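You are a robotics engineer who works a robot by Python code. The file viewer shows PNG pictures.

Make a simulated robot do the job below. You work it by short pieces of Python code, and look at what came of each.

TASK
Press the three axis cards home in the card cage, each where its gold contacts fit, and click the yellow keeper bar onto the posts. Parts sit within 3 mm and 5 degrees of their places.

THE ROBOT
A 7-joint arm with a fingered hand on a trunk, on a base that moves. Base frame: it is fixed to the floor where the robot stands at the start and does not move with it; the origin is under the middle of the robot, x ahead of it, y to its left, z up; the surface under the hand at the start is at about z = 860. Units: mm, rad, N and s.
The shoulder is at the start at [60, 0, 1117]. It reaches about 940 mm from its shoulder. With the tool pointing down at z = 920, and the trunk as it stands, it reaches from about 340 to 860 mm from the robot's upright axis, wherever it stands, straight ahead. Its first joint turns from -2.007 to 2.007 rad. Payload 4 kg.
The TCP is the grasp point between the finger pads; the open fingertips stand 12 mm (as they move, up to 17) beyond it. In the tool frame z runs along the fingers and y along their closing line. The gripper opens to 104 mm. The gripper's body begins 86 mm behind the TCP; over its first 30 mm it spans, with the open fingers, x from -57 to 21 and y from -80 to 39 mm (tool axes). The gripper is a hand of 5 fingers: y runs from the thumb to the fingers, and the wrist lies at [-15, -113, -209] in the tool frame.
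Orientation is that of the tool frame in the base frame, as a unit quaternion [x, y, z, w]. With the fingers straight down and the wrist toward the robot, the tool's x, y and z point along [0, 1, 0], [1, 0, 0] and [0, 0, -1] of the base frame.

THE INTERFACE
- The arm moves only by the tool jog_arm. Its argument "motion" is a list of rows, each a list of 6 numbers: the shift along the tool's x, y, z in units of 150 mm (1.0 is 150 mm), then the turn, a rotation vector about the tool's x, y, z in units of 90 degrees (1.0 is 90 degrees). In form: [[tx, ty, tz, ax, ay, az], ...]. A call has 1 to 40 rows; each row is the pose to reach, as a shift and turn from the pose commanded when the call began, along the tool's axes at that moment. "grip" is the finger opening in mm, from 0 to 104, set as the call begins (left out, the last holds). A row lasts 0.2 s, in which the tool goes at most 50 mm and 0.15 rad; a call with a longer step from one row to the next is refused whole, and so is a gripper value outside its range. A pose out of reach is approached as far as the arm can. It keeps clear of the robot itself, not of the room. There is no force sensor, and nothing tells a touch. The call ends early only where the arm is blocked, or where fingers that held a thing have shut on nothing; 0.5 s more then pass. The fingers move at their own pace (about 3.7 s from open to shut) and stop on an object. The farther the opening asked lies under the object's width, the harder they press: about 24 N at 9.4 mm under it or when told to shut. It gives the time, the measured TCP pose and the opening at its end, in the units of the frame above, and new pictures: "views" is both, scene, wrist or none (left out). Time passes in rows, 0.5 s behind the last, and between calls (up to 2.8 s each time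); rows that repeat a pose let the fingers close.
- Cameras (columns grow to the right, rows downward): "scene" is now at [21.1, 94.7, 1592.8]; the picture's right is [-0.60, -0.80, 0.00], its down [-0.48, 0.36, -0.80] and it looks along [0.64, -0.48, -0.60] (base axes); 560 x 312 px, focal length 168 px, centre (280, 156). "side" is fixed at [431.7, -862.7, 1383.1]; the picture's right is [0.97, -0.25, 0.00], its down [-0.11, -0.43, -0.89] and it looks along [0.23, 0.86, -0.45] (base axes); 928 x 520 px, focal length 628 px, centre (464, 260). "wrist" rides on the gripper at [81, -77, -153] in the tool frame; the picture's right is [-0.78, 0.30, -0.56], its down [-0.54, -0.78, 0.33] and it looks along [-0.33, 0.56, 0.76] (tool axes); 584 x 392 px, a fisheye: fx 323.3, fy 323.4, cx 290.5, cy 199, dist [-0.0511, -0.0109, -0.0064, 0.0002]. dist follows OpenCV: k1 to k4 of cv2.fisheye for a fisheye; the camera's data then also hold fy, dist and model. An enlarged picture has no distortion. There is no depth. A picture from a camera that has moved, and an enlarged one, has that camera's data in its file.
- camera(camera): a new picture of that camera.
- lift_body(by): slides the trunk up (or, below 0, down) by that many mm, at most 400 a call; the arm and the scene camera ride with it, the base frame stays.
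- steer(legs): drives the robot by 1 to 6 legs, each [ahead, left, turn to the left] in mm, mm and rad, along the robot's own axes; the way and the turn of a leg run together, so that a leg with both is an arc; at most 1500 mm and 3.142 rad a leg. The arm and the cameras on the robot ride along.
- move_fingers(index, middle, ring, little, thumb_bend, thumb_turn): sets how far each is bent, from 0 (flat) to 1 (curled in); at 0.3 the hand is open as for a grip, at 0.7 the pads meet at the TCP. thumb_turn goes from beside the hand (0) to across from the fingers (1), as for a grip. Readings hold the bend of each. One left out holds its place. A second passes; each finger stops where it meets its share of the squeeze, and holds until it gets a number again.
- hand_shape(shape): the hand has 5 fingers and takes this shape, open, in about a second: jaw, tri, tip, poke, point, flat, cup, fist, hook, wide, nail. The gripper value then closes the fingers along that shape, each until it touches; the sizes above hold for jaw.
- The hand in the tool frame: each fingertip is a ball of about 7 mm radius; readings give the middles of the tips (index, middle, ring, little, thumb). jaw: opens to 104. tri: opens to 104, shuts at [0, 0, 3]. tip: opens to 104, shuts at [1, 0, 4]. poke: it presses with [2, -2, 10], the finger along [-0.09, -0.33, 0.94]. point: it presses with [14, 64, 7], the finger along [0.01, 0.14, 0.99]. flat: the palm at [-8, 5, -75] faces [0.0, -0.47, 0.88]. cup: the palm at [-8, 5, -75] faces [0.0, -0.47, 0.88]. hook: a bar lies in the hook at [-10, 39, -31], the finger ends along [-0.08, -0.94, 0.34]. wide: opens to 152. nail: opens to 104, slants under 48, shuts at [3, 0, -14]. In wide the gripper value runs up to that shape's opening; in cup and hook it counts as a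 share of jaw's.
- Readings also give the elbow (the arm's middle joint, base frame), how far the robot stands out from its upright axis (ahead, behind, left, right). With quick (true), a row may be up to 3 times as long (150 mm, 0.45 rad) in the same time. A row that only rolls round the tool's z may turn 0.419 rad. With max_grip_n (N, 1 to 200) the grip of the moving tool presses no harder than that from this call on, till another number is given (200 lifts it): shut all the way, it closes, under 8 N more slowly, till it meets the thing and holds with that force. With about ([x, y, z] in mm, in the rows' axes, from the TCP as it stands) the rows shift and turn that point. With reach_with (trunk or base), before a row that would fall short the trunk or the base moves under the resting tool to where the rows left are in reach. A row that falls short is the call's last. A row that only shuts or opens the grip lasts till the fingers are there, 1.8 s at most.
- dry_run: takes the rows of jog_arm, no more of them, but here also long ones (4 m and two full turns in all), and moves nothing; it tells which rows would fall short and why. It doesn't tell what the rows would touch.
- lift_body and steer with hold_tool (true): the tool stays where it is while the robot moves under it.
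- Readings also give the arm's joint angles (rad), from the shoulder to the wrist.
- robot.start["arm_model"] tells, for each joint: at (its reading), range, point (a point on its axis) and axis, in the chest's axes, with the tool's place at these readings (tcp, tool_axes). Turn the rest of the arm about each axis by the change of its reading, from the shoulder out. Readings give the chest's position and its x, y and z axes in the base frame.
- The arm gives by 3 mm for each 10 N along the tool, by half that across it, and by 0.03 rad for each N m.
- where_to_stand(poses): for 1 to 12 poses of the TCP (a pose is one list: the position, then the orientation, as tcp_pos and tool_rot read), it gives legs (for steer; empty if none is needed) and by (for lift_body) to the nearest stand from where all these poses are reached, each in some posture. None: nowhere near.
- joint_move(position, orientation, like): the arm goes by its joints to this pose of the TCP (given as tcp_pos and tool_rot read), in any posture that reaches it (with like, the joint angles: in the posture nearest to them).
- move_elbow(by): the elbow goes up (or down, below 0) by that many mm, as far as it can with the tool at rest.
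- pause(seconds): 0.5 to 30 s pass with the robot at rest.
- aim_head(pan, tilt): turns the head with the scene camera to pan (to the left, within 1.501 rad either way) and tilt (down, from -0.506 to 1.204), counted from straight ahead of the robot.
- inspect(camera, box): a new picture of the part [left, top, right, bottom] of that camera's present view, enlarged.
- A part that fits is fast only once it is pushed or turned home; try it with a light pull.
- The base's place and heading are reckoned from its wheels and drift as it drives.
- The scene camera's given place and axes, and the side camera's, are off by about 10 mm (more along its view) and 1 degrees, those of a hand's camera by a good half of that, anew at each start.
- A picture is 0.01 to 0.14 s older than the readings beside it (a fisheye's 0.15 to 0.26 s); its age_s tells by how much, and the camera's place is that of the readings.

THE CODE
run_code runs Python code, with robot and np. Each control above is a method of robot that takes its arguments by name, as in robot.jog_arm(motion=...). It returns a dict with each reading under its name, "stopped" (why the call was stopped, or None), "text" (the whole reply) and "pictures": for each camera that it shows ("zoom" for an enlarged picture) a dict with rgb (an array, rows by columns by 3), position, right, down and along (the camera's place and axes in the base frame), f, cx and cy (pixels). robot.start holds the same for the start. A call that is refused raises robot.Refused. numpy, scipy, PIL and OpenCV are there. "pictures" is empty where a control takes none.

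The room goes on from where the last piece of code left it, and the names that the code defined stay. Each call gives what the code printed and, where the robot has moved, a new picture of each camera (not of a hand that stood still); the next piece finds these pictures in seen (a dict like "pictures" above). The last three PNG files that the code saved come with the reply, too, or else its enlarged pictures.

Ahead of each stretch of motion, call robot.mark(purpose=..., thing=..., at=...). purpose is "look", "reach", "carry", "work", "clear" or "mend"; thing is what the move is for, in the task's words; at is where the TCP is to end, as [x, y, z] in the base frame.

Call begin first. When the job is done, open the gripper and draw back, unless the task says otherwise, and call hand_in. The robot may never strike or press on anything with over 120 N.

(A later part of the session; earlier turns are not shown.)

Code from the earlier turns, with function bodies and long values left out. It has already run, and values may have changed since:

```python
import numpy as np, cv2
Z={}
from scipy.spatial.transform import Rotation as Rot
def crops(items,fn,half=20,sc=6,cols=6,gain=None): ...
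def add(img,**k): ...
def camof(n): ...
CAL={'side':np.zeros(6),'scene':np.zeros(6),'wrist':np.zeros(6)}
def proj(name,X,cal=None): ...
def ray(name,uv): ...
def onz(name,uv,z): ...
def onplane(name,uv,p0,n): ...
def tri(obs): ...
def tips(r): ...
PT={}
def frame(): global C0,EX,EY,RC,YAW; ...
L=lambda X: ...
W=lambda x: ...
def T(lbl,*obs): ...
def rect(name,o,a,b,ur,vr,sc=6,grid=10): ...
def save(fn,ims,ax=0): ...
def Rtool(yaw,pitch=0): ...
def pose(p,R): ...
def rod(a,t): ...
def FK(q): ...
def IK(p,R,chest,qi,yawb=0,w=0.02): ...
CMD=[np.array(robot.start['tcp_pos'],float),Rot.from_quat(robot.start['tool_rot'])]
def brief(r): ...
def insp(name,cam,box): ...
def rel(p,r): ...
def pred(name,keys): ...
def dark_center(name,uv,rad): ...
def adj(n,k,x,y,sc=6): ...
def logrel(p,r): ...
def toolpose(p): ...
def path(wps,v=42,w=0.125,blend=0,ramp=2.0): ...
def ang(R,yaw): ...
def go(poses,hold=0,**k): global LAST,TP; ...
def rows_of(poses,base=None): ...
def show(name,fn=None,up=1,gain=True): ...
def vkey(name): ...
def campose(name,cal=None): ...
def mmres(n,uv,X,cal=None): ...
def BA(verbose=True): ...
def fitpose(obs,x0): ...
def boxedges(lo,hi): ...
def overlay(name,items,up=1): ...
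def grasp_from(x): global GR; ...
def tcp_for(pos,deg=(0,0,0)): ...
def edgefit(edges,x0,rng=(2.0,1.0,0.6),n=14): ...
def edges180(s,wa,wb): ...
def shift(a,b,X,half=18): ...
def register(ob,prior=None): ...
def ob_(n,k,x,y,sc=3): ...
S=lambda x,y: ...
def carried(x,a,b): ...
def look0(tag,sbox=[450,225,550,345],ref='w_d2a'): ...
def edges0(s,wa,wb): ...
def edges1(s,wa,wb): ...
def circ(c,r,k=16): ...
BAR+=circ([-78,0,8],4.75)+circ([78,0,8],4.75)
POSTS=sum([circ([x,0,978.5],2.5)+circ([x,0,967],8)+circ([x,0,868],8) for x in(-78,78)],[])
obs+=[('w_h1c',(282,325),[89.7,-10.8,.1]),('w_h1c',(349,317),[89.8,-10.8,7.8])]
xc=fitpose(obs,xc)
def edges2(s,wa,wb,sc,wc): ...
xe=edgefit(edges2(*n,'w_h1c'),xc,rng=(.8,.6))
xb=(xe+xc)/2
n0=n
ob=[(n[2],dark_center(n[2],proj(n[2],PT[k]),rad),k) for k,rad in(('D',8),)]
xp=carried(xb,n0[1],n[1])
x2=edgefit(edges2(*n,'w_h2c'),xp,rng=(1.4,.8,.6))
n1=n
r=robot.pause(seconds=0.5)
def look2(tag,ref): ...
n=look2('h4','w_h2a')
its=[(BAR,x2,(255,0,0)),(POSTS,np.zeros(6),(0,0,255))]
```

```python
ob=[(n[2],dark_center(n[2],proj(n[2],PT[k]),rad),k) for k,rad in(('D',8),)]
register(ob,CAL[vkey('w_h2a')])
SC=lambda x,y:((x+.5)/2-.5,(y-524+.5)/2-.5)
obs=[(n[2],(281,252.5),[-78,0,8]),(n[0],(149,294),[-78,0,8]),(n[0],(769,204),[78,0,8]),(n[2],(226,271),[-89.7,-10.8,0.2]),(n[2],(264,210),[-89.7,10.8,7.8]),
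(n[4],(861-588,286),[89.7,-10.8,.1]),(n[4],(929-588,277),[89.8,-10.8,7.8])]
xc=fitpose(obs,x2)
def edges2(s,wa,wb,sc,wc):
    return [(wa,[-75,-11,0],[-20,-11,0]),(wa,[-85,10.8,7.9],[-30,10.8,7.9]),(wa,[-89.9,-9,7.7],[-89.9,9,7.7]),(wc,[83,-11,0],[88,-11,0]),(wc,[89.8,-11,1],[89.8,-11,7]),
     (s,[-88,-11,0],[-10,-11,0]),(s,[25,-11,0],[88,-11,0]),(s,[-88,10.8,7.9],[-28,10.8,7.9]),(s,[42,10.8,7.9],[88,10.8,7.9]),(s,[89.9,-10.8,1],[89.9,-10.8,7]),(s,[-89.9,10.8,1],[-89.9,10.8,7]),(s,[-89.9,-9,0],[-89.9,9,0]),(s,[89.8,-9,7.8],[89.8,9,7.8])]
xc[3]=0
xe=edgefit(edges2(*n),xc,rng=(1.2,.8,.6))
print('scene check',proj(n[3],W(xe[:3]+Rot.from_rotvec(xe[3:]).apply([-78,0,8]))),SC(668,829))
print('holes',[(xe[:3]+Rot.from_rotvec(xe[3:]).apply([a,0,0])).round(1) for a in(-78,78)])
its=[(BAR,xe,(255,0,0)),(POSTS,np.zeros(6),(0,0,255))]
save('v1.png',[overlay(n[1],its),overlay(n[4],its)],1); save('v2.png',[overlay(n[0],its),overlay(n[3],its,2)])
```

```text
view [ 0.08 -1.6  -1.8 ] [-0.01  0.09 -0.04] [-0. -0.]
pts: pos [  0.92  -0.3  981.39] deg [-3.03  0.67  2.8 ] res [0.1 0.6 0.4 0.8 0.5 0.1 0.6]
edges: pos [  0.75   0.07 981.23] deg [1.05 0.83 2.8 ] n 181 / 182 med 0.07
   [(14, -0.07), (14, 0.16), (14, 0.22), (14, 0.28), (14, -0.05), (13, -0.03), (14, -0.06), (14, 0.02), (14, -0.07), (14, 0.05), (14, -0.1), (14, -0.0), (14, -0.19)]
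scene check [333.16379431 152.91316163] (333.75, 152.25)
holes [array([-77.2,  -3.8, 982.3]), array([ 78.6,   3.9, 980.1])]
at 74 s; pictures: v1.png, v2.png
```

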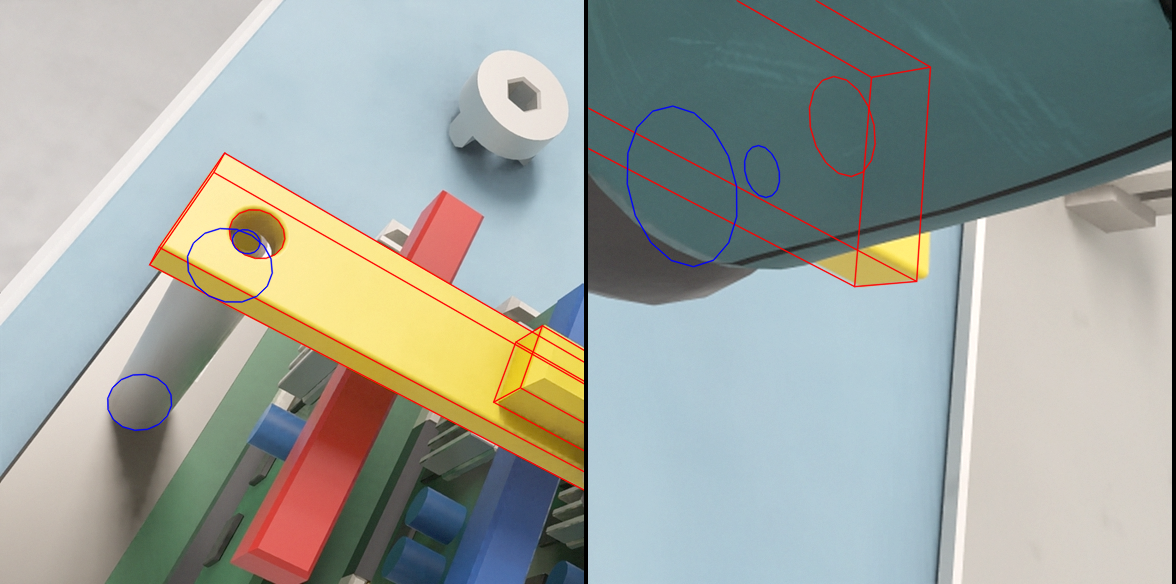

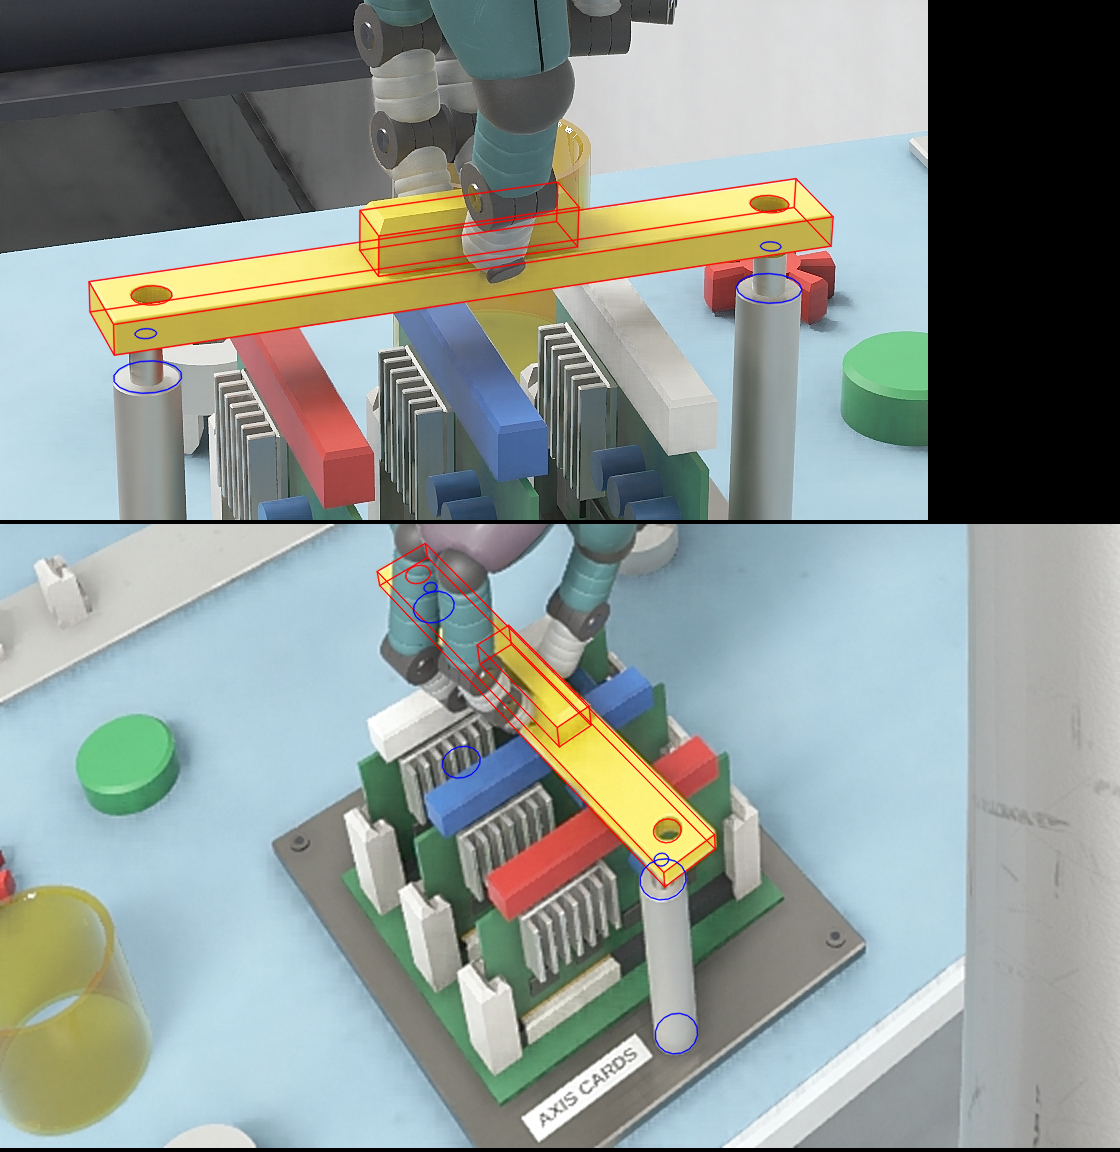

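```python
xb=xe.copy(); xb[3]=0; xb[5]=np.radians(2.9); grasp_from(xb)
r=go([tcp_for([0.3,0,981],(0,.4,1.4)),tcp_for([0,0,980.5]),tcp_for([0,0,979.3]),tcp_for([0,0,977.3]),tcp_for([0,0,975])])
n0=n; n=look2('h5',n0[1])
register([(n[2],dark_center(n[2],proj(n[2],PT['D']),8),'D')],CAL[vkey(n0[1])])
xp=carried(xe,n0[1],n[1]); print('pred',xp[:3].round(2),np.degrees(xp[3:]).round(2))
x2=edgefit(edges2(*n),xp,rng=(1.4,.8,.6))
print('holes',[(x2[:3]+Rot.from_rotvec(x2[3:]).apply([a,0,0])).round(1) for a in(-78,78)])
its=[(BAR,x2,(255,0,0)),(POSTS,np.zeros(6),(0,0,255))]
save('v1.png',[overlay(n[1],its),overlay(n[4],its)],1); save('v2.png',[overlay(n[0],its),overlay(n[3],its,2)])
```

```text
rows 5 t 75.4 cmd [  2.07   2.48 994.89] cam [  2.99   0.15 994.42] read [  4.1   0.6 994. ] rot err [ 0.11  0.01 -0.02] grip 10.9
  tips [[9.6, 10.3, 4.1], [-8.0, 11.2, 3.9], [-25.2, -3.8, -65.5], [-37.9, -5.7, -70.1], [0.7, -13.1, 2.4]] q [0.644, 0.613, 0.246, 1.618, 0.529, 1.297, -2.238] chest [154.8, 0.3, 1115.8]
view [ 0.15 -1.82 -1.64] [ 0.01  0.1  -0.03] [ 0. -0.]
pred [  0.94  -0.29 976.01] [ 1.18  0.24 -0.13]
edges: pos [  0.68   0.24 974.71] deg [ 2.    0.1  -0.51] n 172 / 182 med 0.07
   [(14, -0.13), (14, 0.26), (14, 0.15), (4, 0.23), (14, -0.03), (14, -0.03), (14, -0.03), (14, -0.05), (14, -0.04), (14, 0.05), (14, -0.06), (14, -0.05), (14, -0.19)]
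holes [array([-77.3,   0.9, 974.9]), array([ 78.7,  -0.5, 974.6])]
at 75 s; pictures: scene, wrist, side, w_h5c.png, v1.png, v2.png
```

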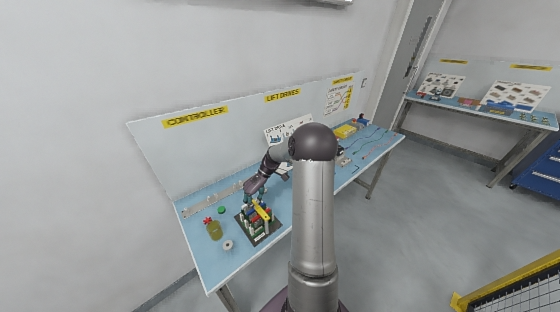

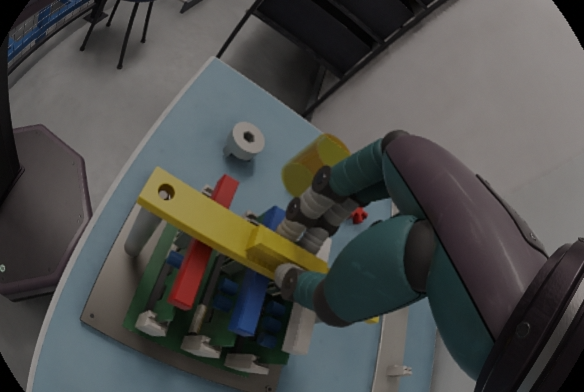

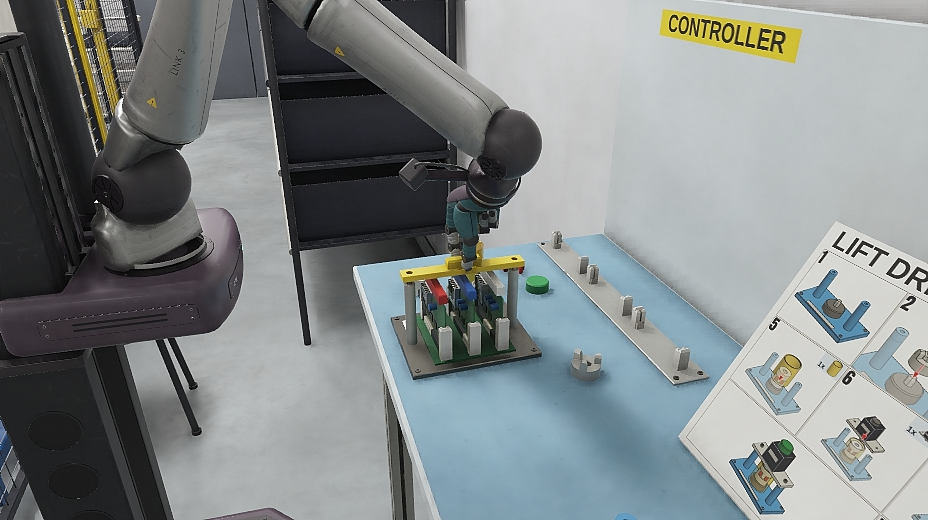

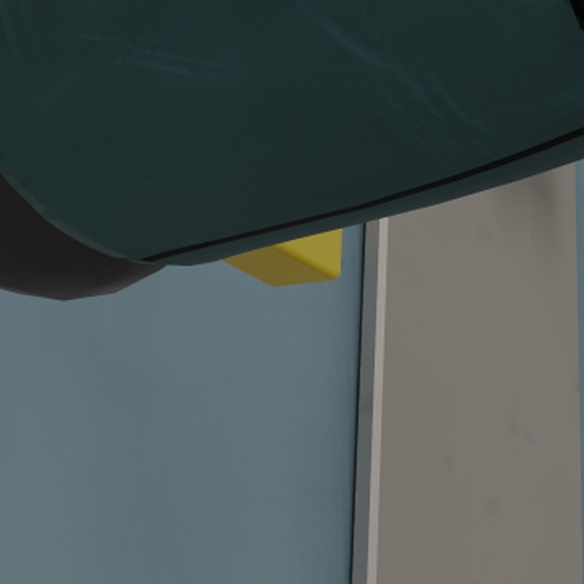

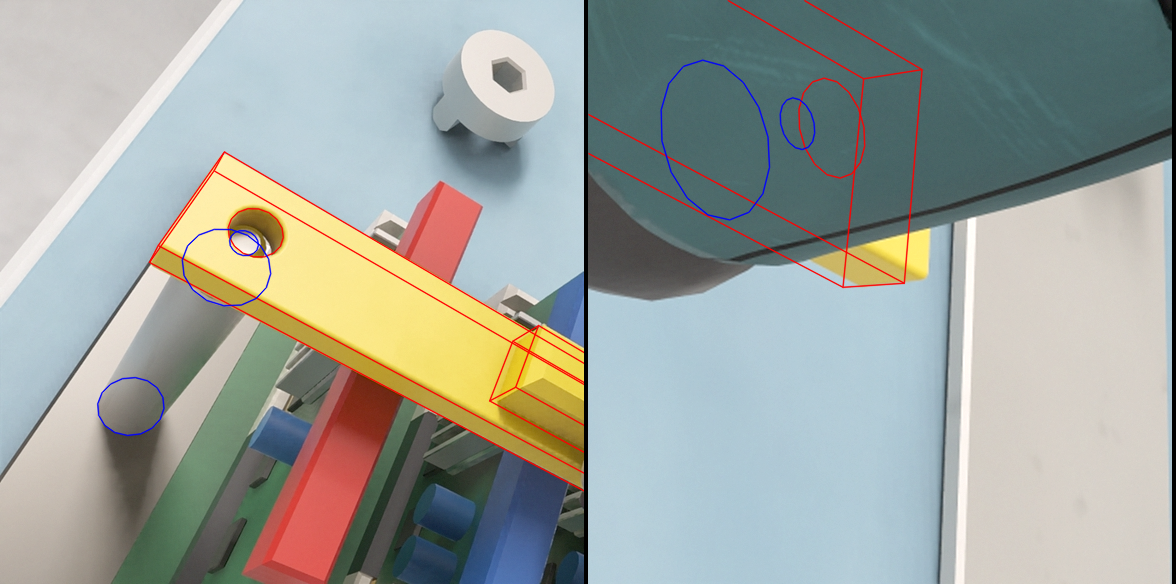

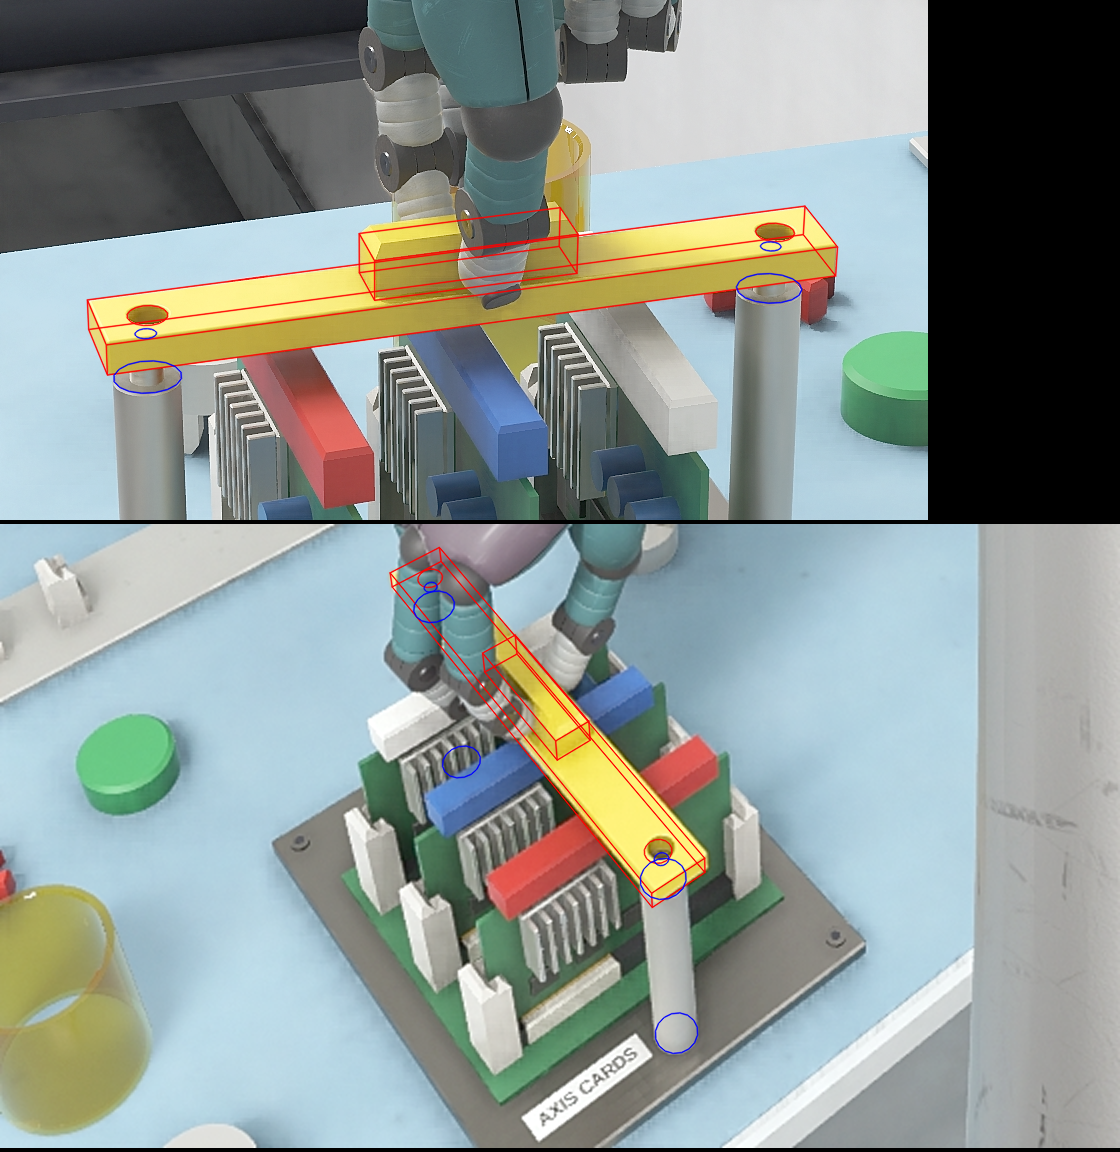

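```python
robot.mark(purpose='work',thing='yellow keeper bar',at=tcp_for([-.5,0,967])[0].tolist())
r=go(path([tcp_for([-.5,0,959.5])],v=4,ramp=1),grip=0,max_grip_n=20)
n0=n; n=look2('h6',n0[1])
register([(n[2],dark_center(n[2],proj(n[2],PT['D']),8),'D')],CAL[vkey(n0[1])])
x3=edgefit(edges2(*n),np.array([0,0,967,0,0,0.]),rng=(1.4,.8,.6))
print('holes',[(x3[:3]+Rot.from_rotvec(x3[3:]).apply([a,0,0])).round(1) for a in(-78,78)])
its=[(BAR,np.array([0,0,967,0,0,0.]),(255,0,0))]
save('v1.png',[overlay(n[1],its),show(n[1])],1); save('v2.png',[overlay(n[0],its),show(n[0])])
```

```text
rows 5 t 76.6 cmd [  1.57   2.48 979.39] cam [  0.5    1.59 985.59] read [  2.8   2.4 986.5] rot err [ 0.25 -0.42  0.04] grip 11.0
  tips [[8.6, 10.3, 2.6], [-10.1, 12.1, 4.5], [-25.2, -3.8, -65.5], [-37.9, -5.7, -70.1], [-1.7, -13.3, 2.1]] q [0.648, 0.627, 0.25, 1.63, 0.531, 1.276, -2.257] chest [155.5, 1.3, 1117.2]
view [ 0.48 -0.95 -1.79] [-0.05  0.11 -0.09] [0.   0.01]
edges: pos [ -0.09   0.7  967.3 ] deg [ 1.3  -0.28 -0.28] n 182 / 182 med 0.09
   [(14, -0.07), (14, 0.13), (14, 0.36), (14, 0.36), (14, -0.05), (14, -0.03), (14, -0.12), (14, 0.02), (14, -0.07), (14, -0.06), (14, 0.02), (14, 0.03), (14, -0.21)]
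holes [array([-78.1,   1.1, 966.9]), array([ 77.9,   0.3, 967.7])]
at 77 s; pictures: scene, wrist, side, w_h6c.png, v1.png, v2.png
```

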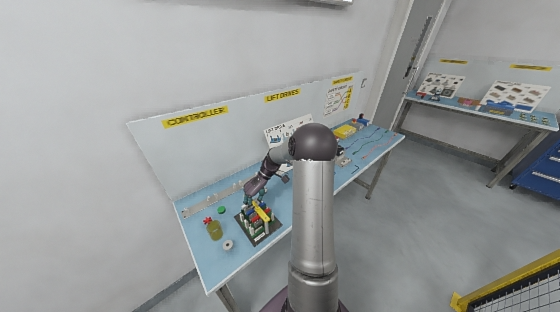

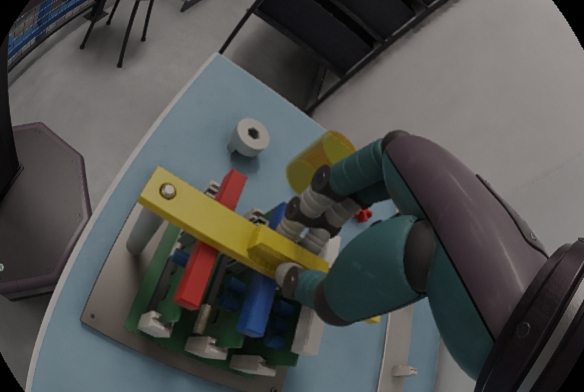

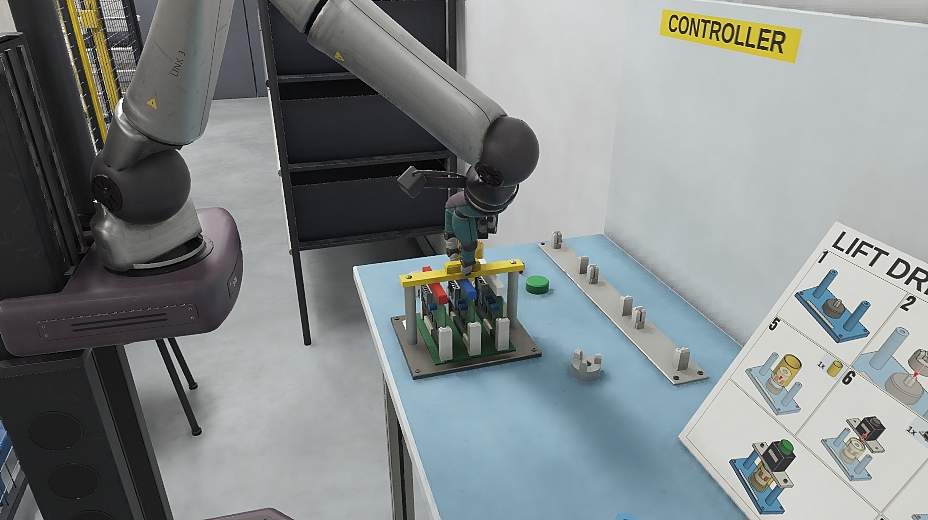

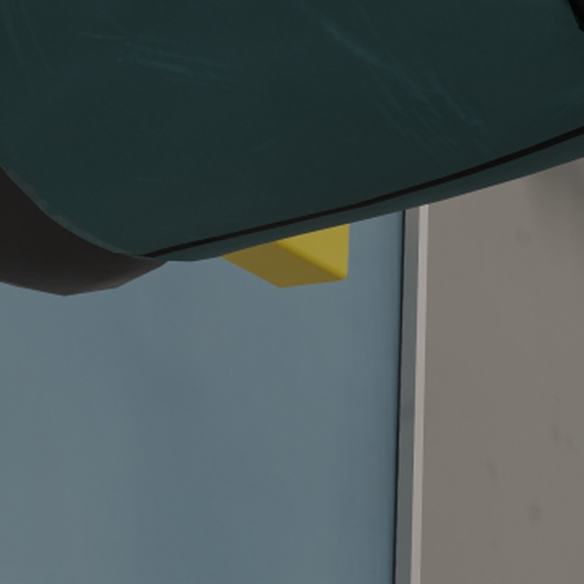

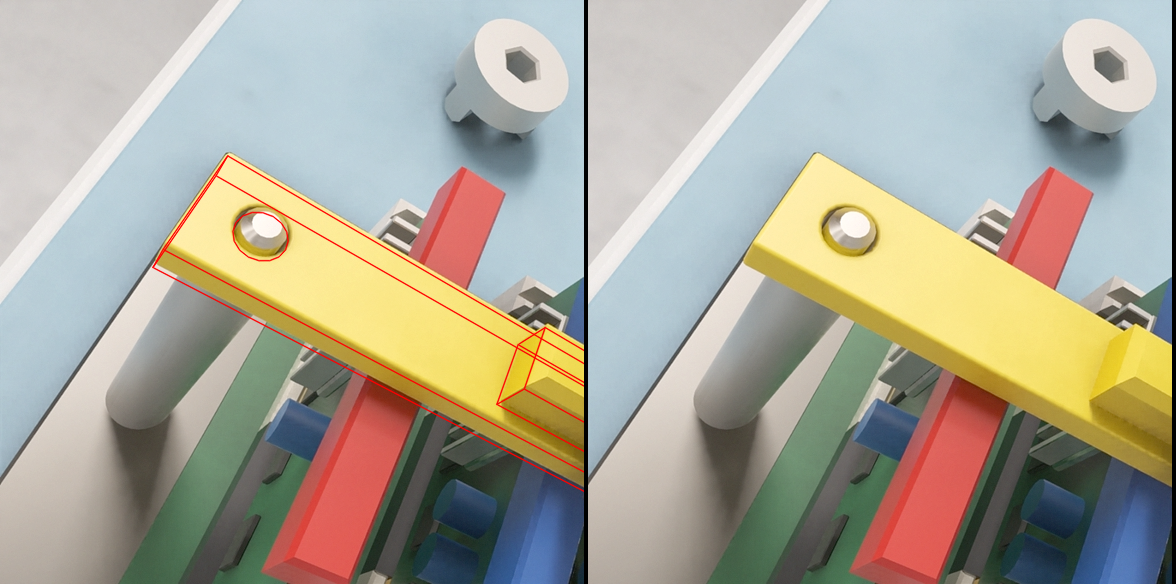

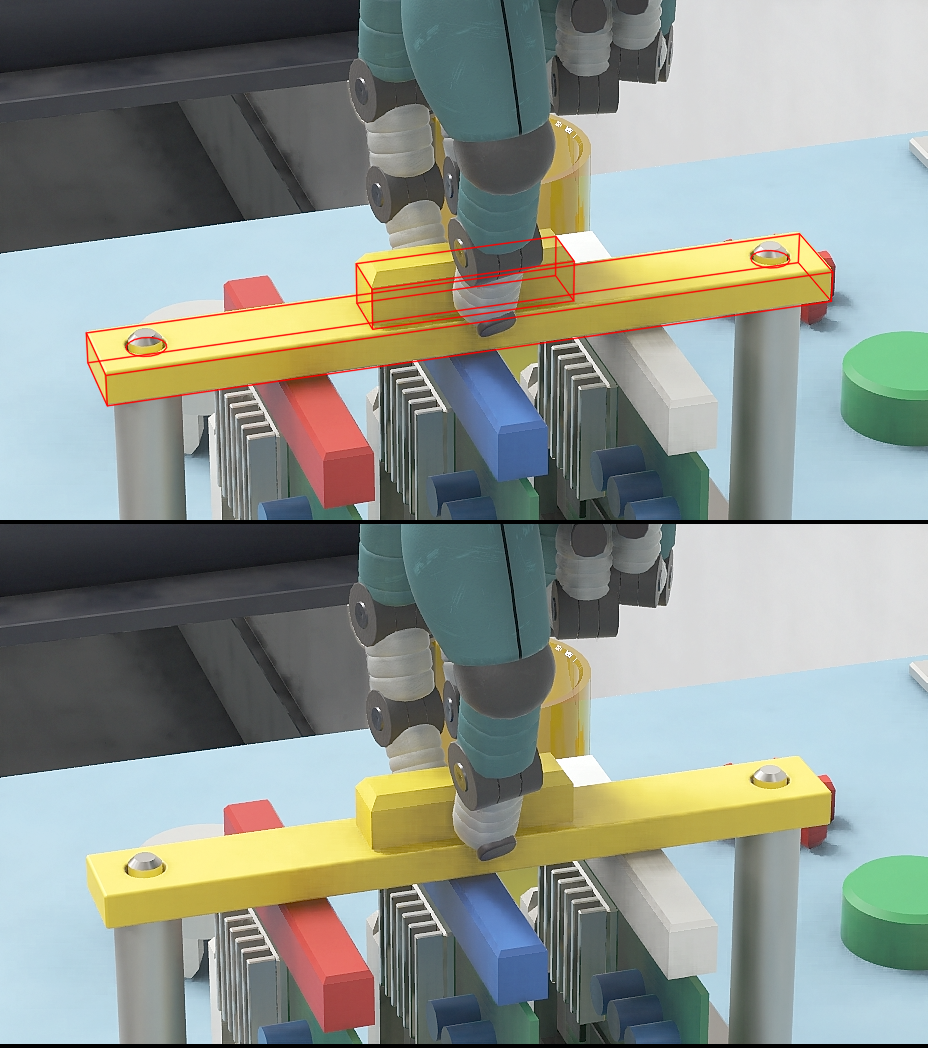

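```python
r=go(path([tcp_for([-.5,0,969.8])],v=5,ramp=1))
n0=n; n=look2('h7',n0[1])
print([shift(n0[0],n[0],X,14) for X in([-90,-11,969],[90,-11,972],[-25,-7,984])])
save('v2.png',[show(n0[0]),show(n[0])])
```

```text
rows 4 t 77.6 cmd [  1.57   2.48 989.69] cam [  3.04   0.15 986.61] read [  2.    1.1 986.4] rot err [ 0.2  -0.15 -0.22] grip 9.5
  tips [[9.7, 10.4, 4.3], [-8.9, 12.7, 4.3], [-25.2, -3.8, -65.5], [-37.9, -5.7, -70.1], [0.4, -11.5, 2.3]] q [0.649, 0.621, 0.25, 1.63, 0.529, 1.279, -2.25] chest [154.8, -0.0, 1116.8]
[{'right': np.float64(0.0), 'up': np.float64(-0.0), 'q': 1.0}, {'right': np.float64(0.0), 'up': np.float64(-0.07), 'q': 1.0}, {'right': np.float64(0.07), 'up': np.float64(-0.13), 'q': 0.98}]
at 78 s; pictures: scene, wrist, side, sc_h7.png, w_h7c.png, v2.png
```

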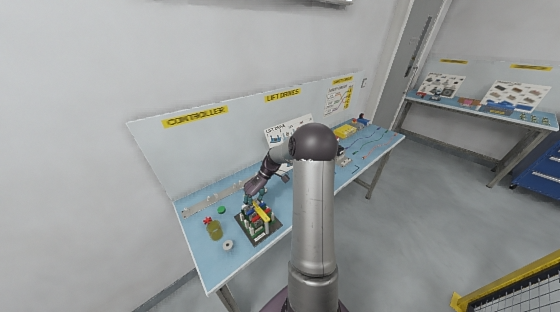

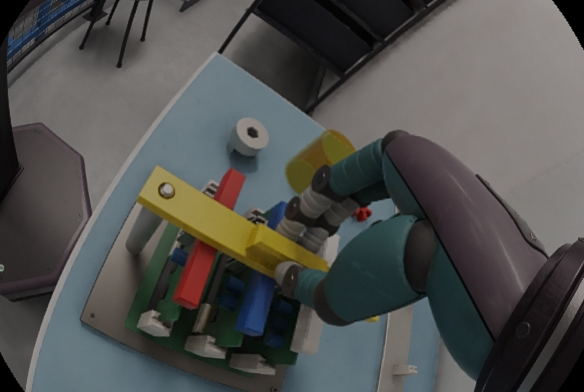

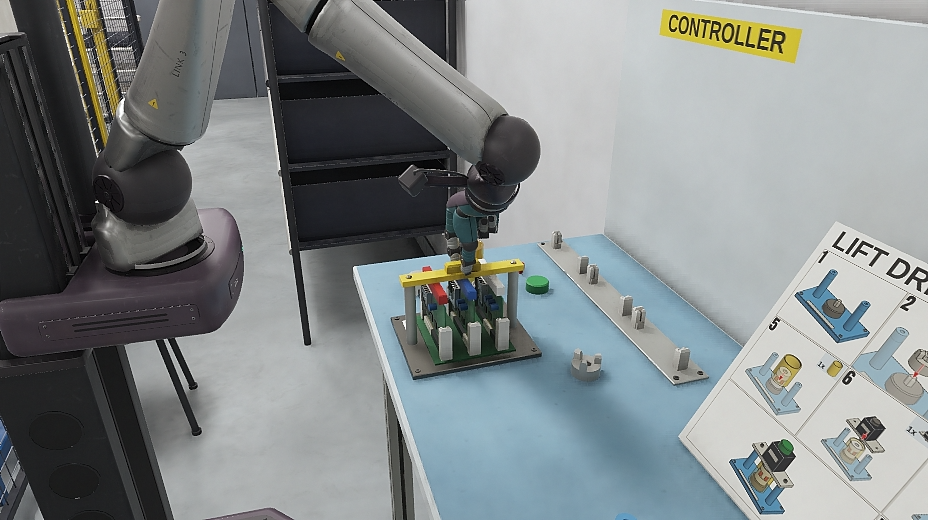

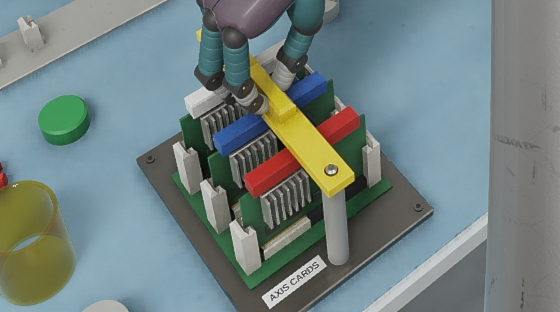

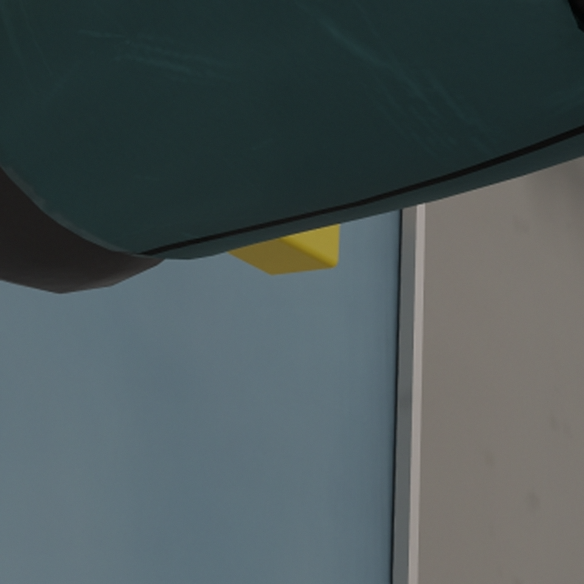

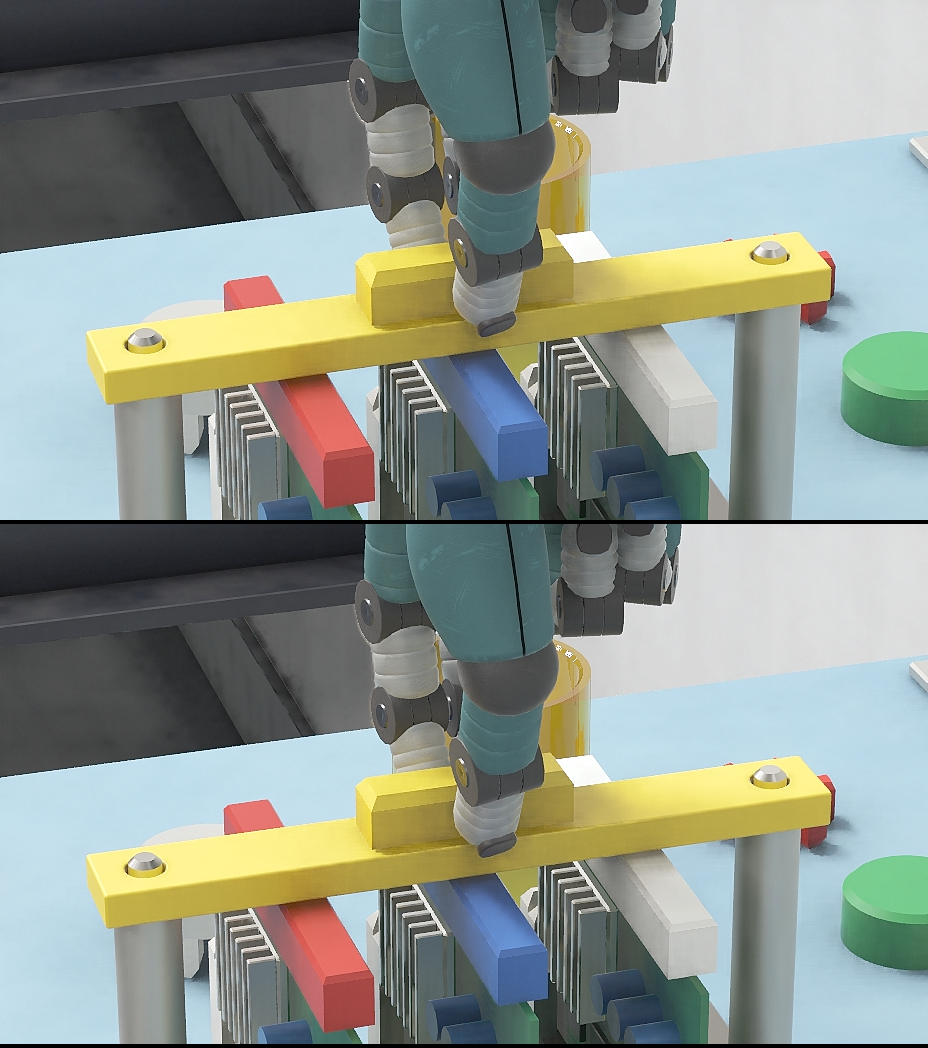

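```python
p,R=CMD
end=p+[0,-30,170]
robot.mark(purpose='clear',thing='yellow keeper bar',at=end.tolist())
r=go([(p,R)],grip=30)
if r['grip_width']>22:
    ps=path([(p+[0,0,40],R),(end,R)],v=[22,36])
    dr=robot.dry_run(motion=rows_of(ps)); print(dr['text'])
    if 'every row is in reach' in dr['text']: r=go(ps,grip=70)
insp('s_z1','side',[385,220,540,307]); insp('s_z2','side',[420,250,520,365]); insp('w_z','wrist',[130,190,340,392]); insp('sc_z','scene',[165,165,305,262])
print('bar',[shift('s_h6','s_z1',X,14) for X in([-90,-11,969],[90,-11,972])])
print('cards',[shift('s_f1','s_z2',[x,-46,957],20) for x in(-42,0,42)])
```

```text
rows 1 t 79.0 cmd [  1.57   2.48 989.69] cam [  1.98   0.25 988.44] read [  1.6  -0.2 988.8] rot err [ 0.08 -0.15 -0.11] grip 29.4
  tips [[9.3, 21.8, 3.8], [-8.1, 22.0, 4.4], [-25.0, -7.2, -55.6], [-37.1, -8.1, -64.7], [-0.7, -22.7, 3.6]] q [0.649, 0.616, 0.248, 1.627, 0.527, 1.286, -2.246] chest [154.1, 0.1, 1116.6]
every row is in reach
fingertips at the last pose, as now bent (base frame): [[615.0, -91.0, 1156.0], [632.0, -91.0, 1156.0], [649.0, -124.0, 1214.0], [661.0, -126.0, 1222.0], [624.0, -136.0, 1154.0]]
rows 8 t 81.1 cmd [   0.15  -27.49 1159.69] cam [   0.58  -28.78 1160.12] read [   1.   -28.3 1159.3] rot err [ 0.02 -0.22 -0.05] grip 71.2
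  tips [[7.4, 41.8, 4.4], [-8.0, 42.2, 4.1], [-24.4, -7.2, -54.2], [-35.7, -7.4, -62.3], [-0.3, -42.5, 4.2]] q [0.702, 0.443, 0.264, 1.351, 0.531, 1.689, -2.044] chest [153.9, 0.1, 1116.6]
bar [{'right': np.float64(0.0), 'up': np.float64(0.79), 'q': 1.0}, {'right': np.float64(-0.07), 'up': np.float64(0.14), 'q': 0.96}]
cards [{'right': np.float64(0.0), 'up': np.float64(-0.0), 'q': 0.99}, {'right': np.float64(0.0), 'up': np.float64(-0.0), 'q': 0.98}, {'right': np.float64(0.0), 'up': np.float64(-0.0), 'q': 1.0}]
at 81 s; pictures: scene, wrist, side, s_z2.png, w_z.png, sc_z.png
```

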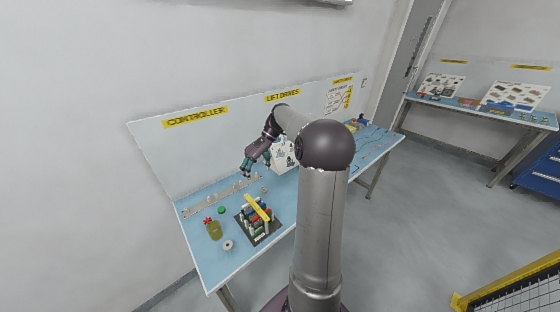

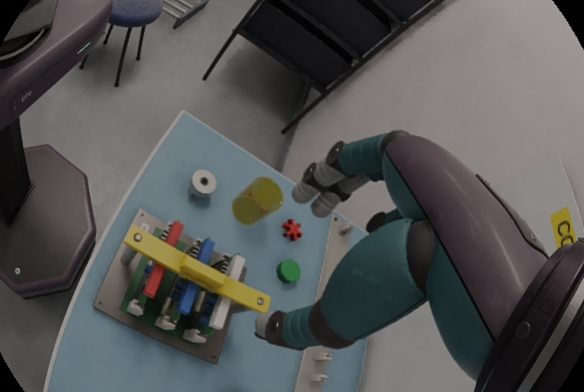

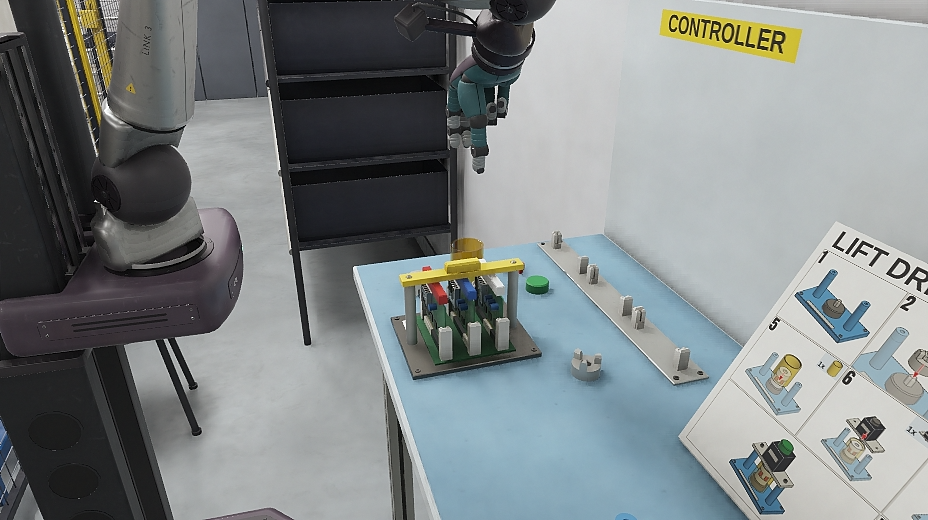

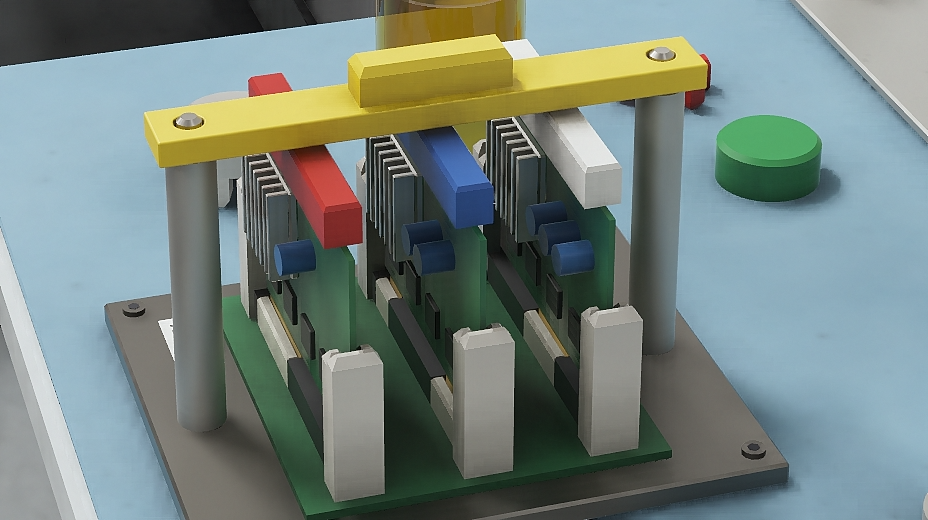

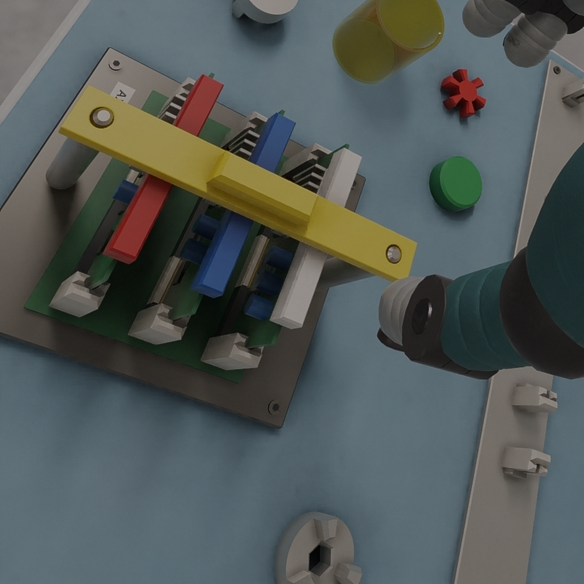

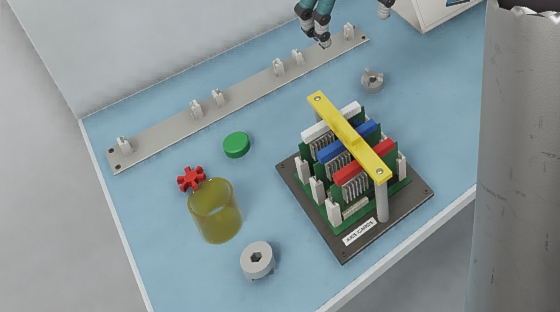

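```python
for a in('s_h6','s_h7'):
    print(a,[shift(a,'s_z1',X,12) for X in([-90,-11,969],[-90,11,973],[90,-11,972],[90,11,975],[-25,-7,984],[-25,7,985])])
insp('w_z1','wrist',[112,212,167,267]); insp('w_z2','wrist',[232,272,287,327]); insp('sc_z1','scene',[215,190,300,242])
save('v1.png',[np.hstack([show(m,up=4)[4*310:4*420,4*75:4*205],show(m,up=4)[4*220:4*330,4*715:4*845]]) for m in('s_h7','s_z1')])
save('v2.png',[show('w_z1'),show('w_z2')],1); save('v3.png',[show(m,up=3)[0:700,540:1160] for m in('sc_h7','sc_z1')],1)
```

```text
s_h6 [{'right': np.float64(0.0), 'up': np.float64(0.79), 'q': 1.0}, {'right': np.float64(-0.13), 'up': np.float64(0.93), 'q': 0.99}, {'right': np.float64(-0.07), 'up': np.float64(0.07), 'q': 0.96}, {'right': np.float64(-0.28), 'up': np.float64(1.17), 'q': 1.0}, {'right': np.float64(0.0), 'up': np.float64(0.92), 'q': 0.98}, {'right': np.float64(-0.13), 'up': np.float64(0.93), 'q': 0.99}]
s_h7 [{'right': np.float64(-0.07), 'up': np.float64(0.86), 'q': 1.0}, {'right': np.float64(-0.13), 'up': np.float64(0.8), 'q': 1.0}, {'right': np.float64(-0.07), 'up': np.float64(0.07), 'q': 0.97}, {'right': np.float64(-0.21), 'up': np.float64(1.17), 'q': 0.99}, {'right': np.float64(-0.07), 'up': np.float64(1.06), 'q': 0.97}, {'right': np.float64(-0.2), 'up': np.float64(0.93), 'q': 0.99}]
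at 81 s; pictures: v1.png, v2.png, v3.png
```

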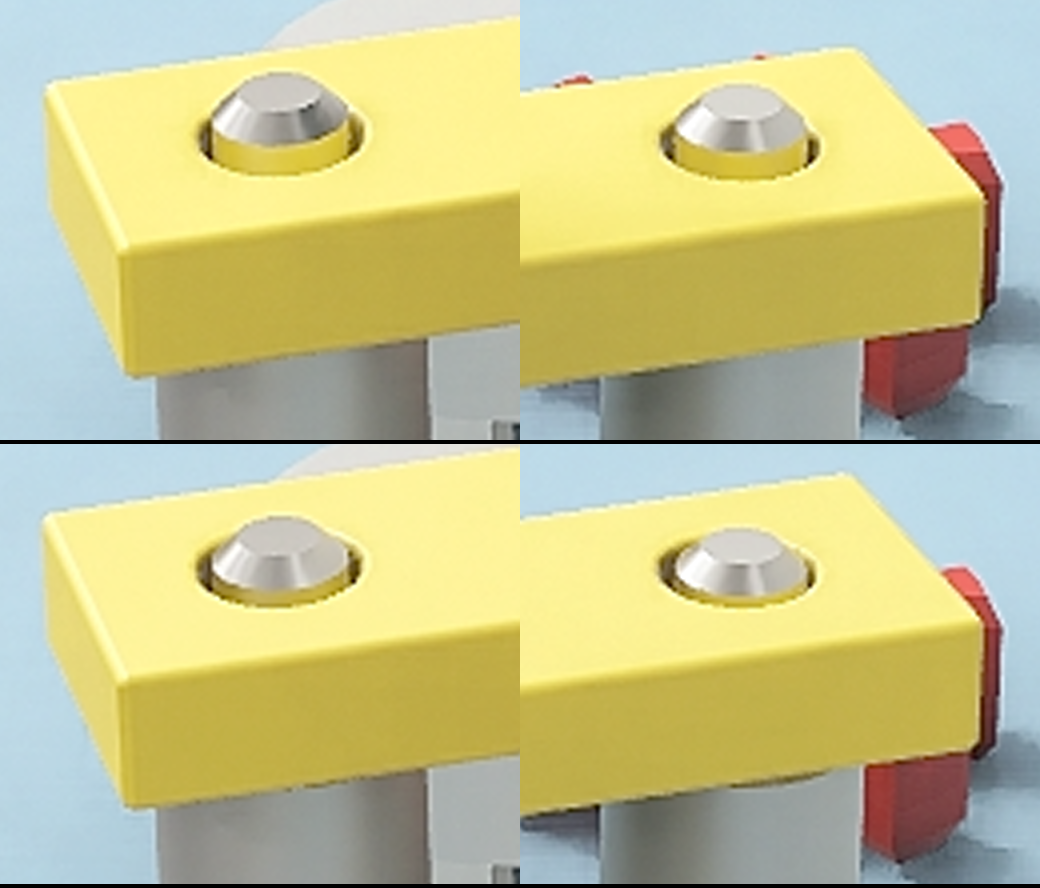

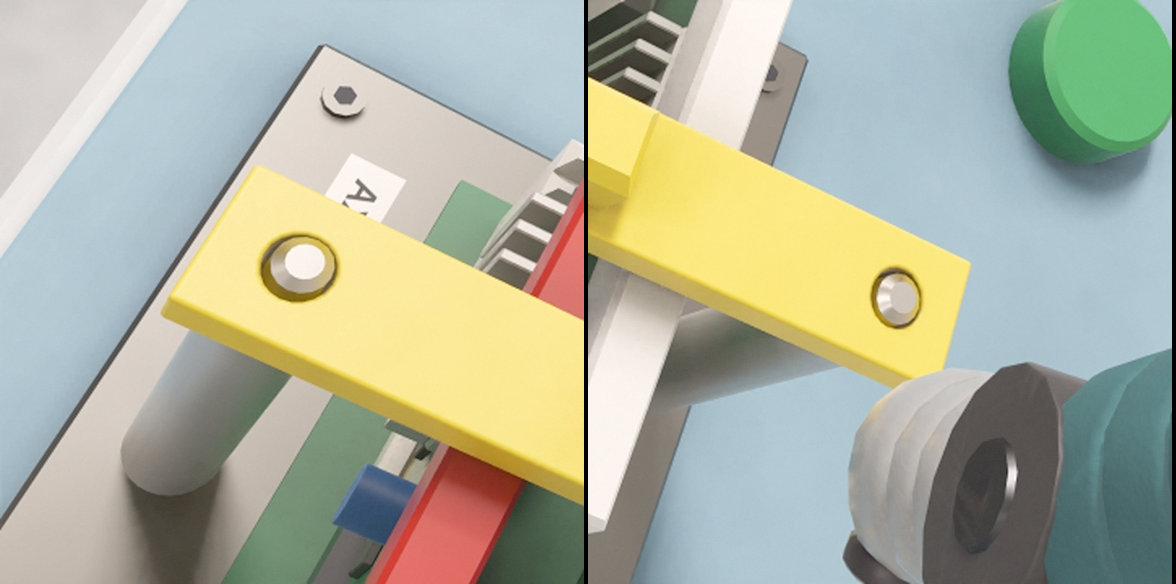

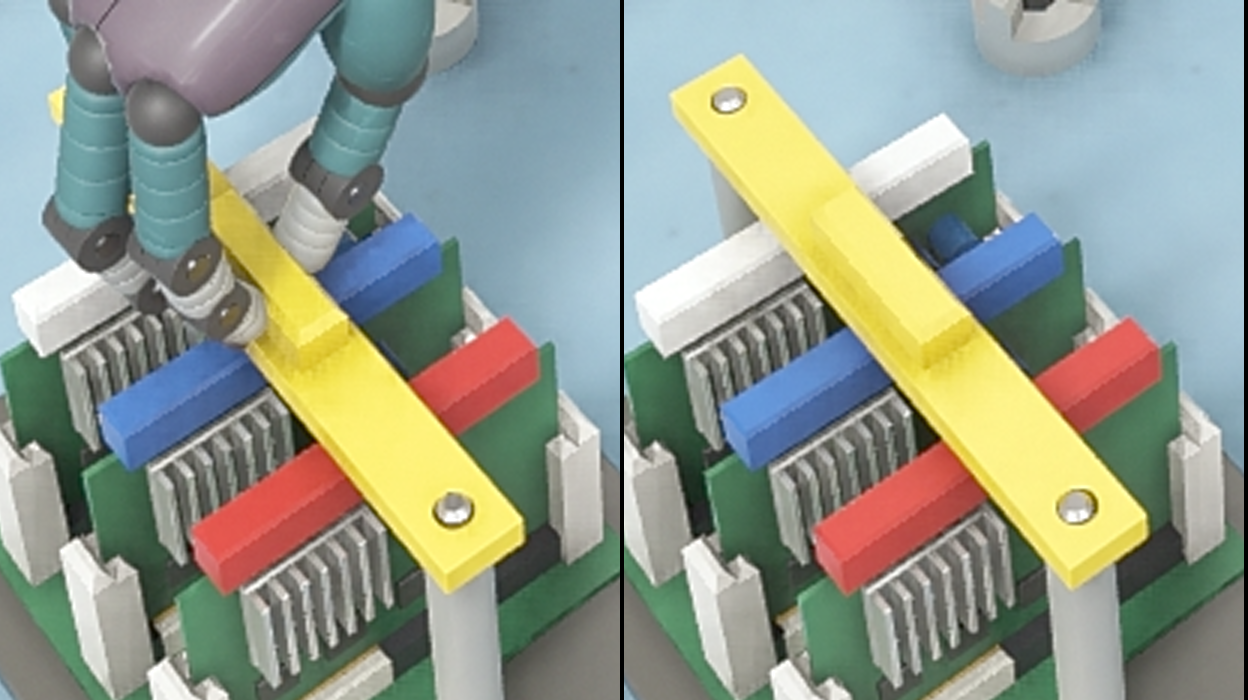

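```python
p0,R=tcp_for([0,0.8,968.6])
robot.mark(purpose='mend',thing='yellow keeper bar',at=p0.tolist())
r=go(path([(p0+[0,0,40],R),(p0,R)],v=[36,15]),grip=28,max_grip_n=12)
free=TP[0][2]-CMD[0][2]; print('free offset',free,L(TP[0]))
r=go([tuple(CMD)],grip=0)
insp('s_y0','side',[385,220,540,307])
pts=([-90,-11,969],[90,11,975],[-25,-7,984])
print('gripped',[shift('s_h6','s_y0',X,12) for X in pts])
if 7<r['grip_width']<15:
    r=go(path([(p0+[0,0,-9],R)],v=3,ramp=1),grip=0,max_grip_n=16)
    insp('s_y1','side',[385,220,540,307])
    print('pressed',[shift('s_h6','s_y1',X,12) for X in pts],'give',TP[0][2]-CMD[0][2]-free)
    save('v1.png',[np.hstack([show(m,up=4)[4*310:4*420,4*75:4*205],show(m,up=4)[4*220:4*330,4*715:4*845]]) for m in('s_h6','s_y1')])
```

```text
rows 9 t 83.6 cmd [  2.07   3.28 988.49] cam [  0.63  -0.16 985.29] read [  1.7   1.3 986.1] rot err [ 0.08 -0.06 -0.16] grip 26.8
  tips [[8.1, 21.7, 4.4], [-8.7, 21.4, 4.0], [-24.4, -7.2, -54.2], [-35.7, -7.4, -62.3], [-0.1, -22.2, 2.4]] q [0.642, 0.62, 0.243, 1.63, 0.532, 1.281, -2.25] chest [156.0, -0.8, 1115.6]
free offset -3.206725844040534 [  0.62720894  -0.15553164 985.28745109]
rows 1 t 85.2 cmd [  2.07   3.28 988.49] cam [  1.76   1.11 986.67] read [  3.    2.  987.1] rot err [ 0.09 -0.03 -0.12] grip 8.8
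  tips [[8.8, 9.3, 4.4], [-8.3, 11.7, 3.9], [-24.0, -6.7, -60.1], [-36.6, -6.8, -65.4], [-0.2, -14.5, 2.7]] q [0.641, 0.62, 0.243, 1.628, 0.532, 1.281, -2.248] chest [155.9, -0.6, 1115.7]
gripped [{'right': np.float64(0.13), 'up': np.float64(-0.59), 'q': 0.99}, {'right': np.float64(0.07), 'up': np.float64(1.94), 'q': 1.0}, {'right': np.float64(0.07), 'up': np.float64(-0.0), 'q': 0.99}]
rows 4 t 86.4 cmd [  2.07   3.28 979.49] cam [  0.57   3.09 985.86] read [  1.6   2.1 986.5] rot err [ 0.23 -0.14 -0.13] grip 8.7
  tips [[8.5, 8.8, 3.8], [-8.3, 11.7, 3.9], [-25.2, -3.7, -64.0], [-36.7, -5.6, -69.9], [-0.1, -13.8, 3.4]] q [0.642, 0.627, 0.244, 1.627, 0.532, 1.279, -2.251] chest [154.0, -0.4, 1116.3]
pressed [{'right': np.float64(0.07), 'up': np.float64(-0.0), 'q': 1.0}, {'right': np.float64(-0.07), 'up': np.float64(-0.0), 'q': 1.0}, {'right': np.float64(0.13), 'up': np.float64(-0.07), 'q': 0.98}] give 9.56863285959514
at 86 s; pictures: scene, wrist, side, s_y0.png, s_y1.png, v1.png
```

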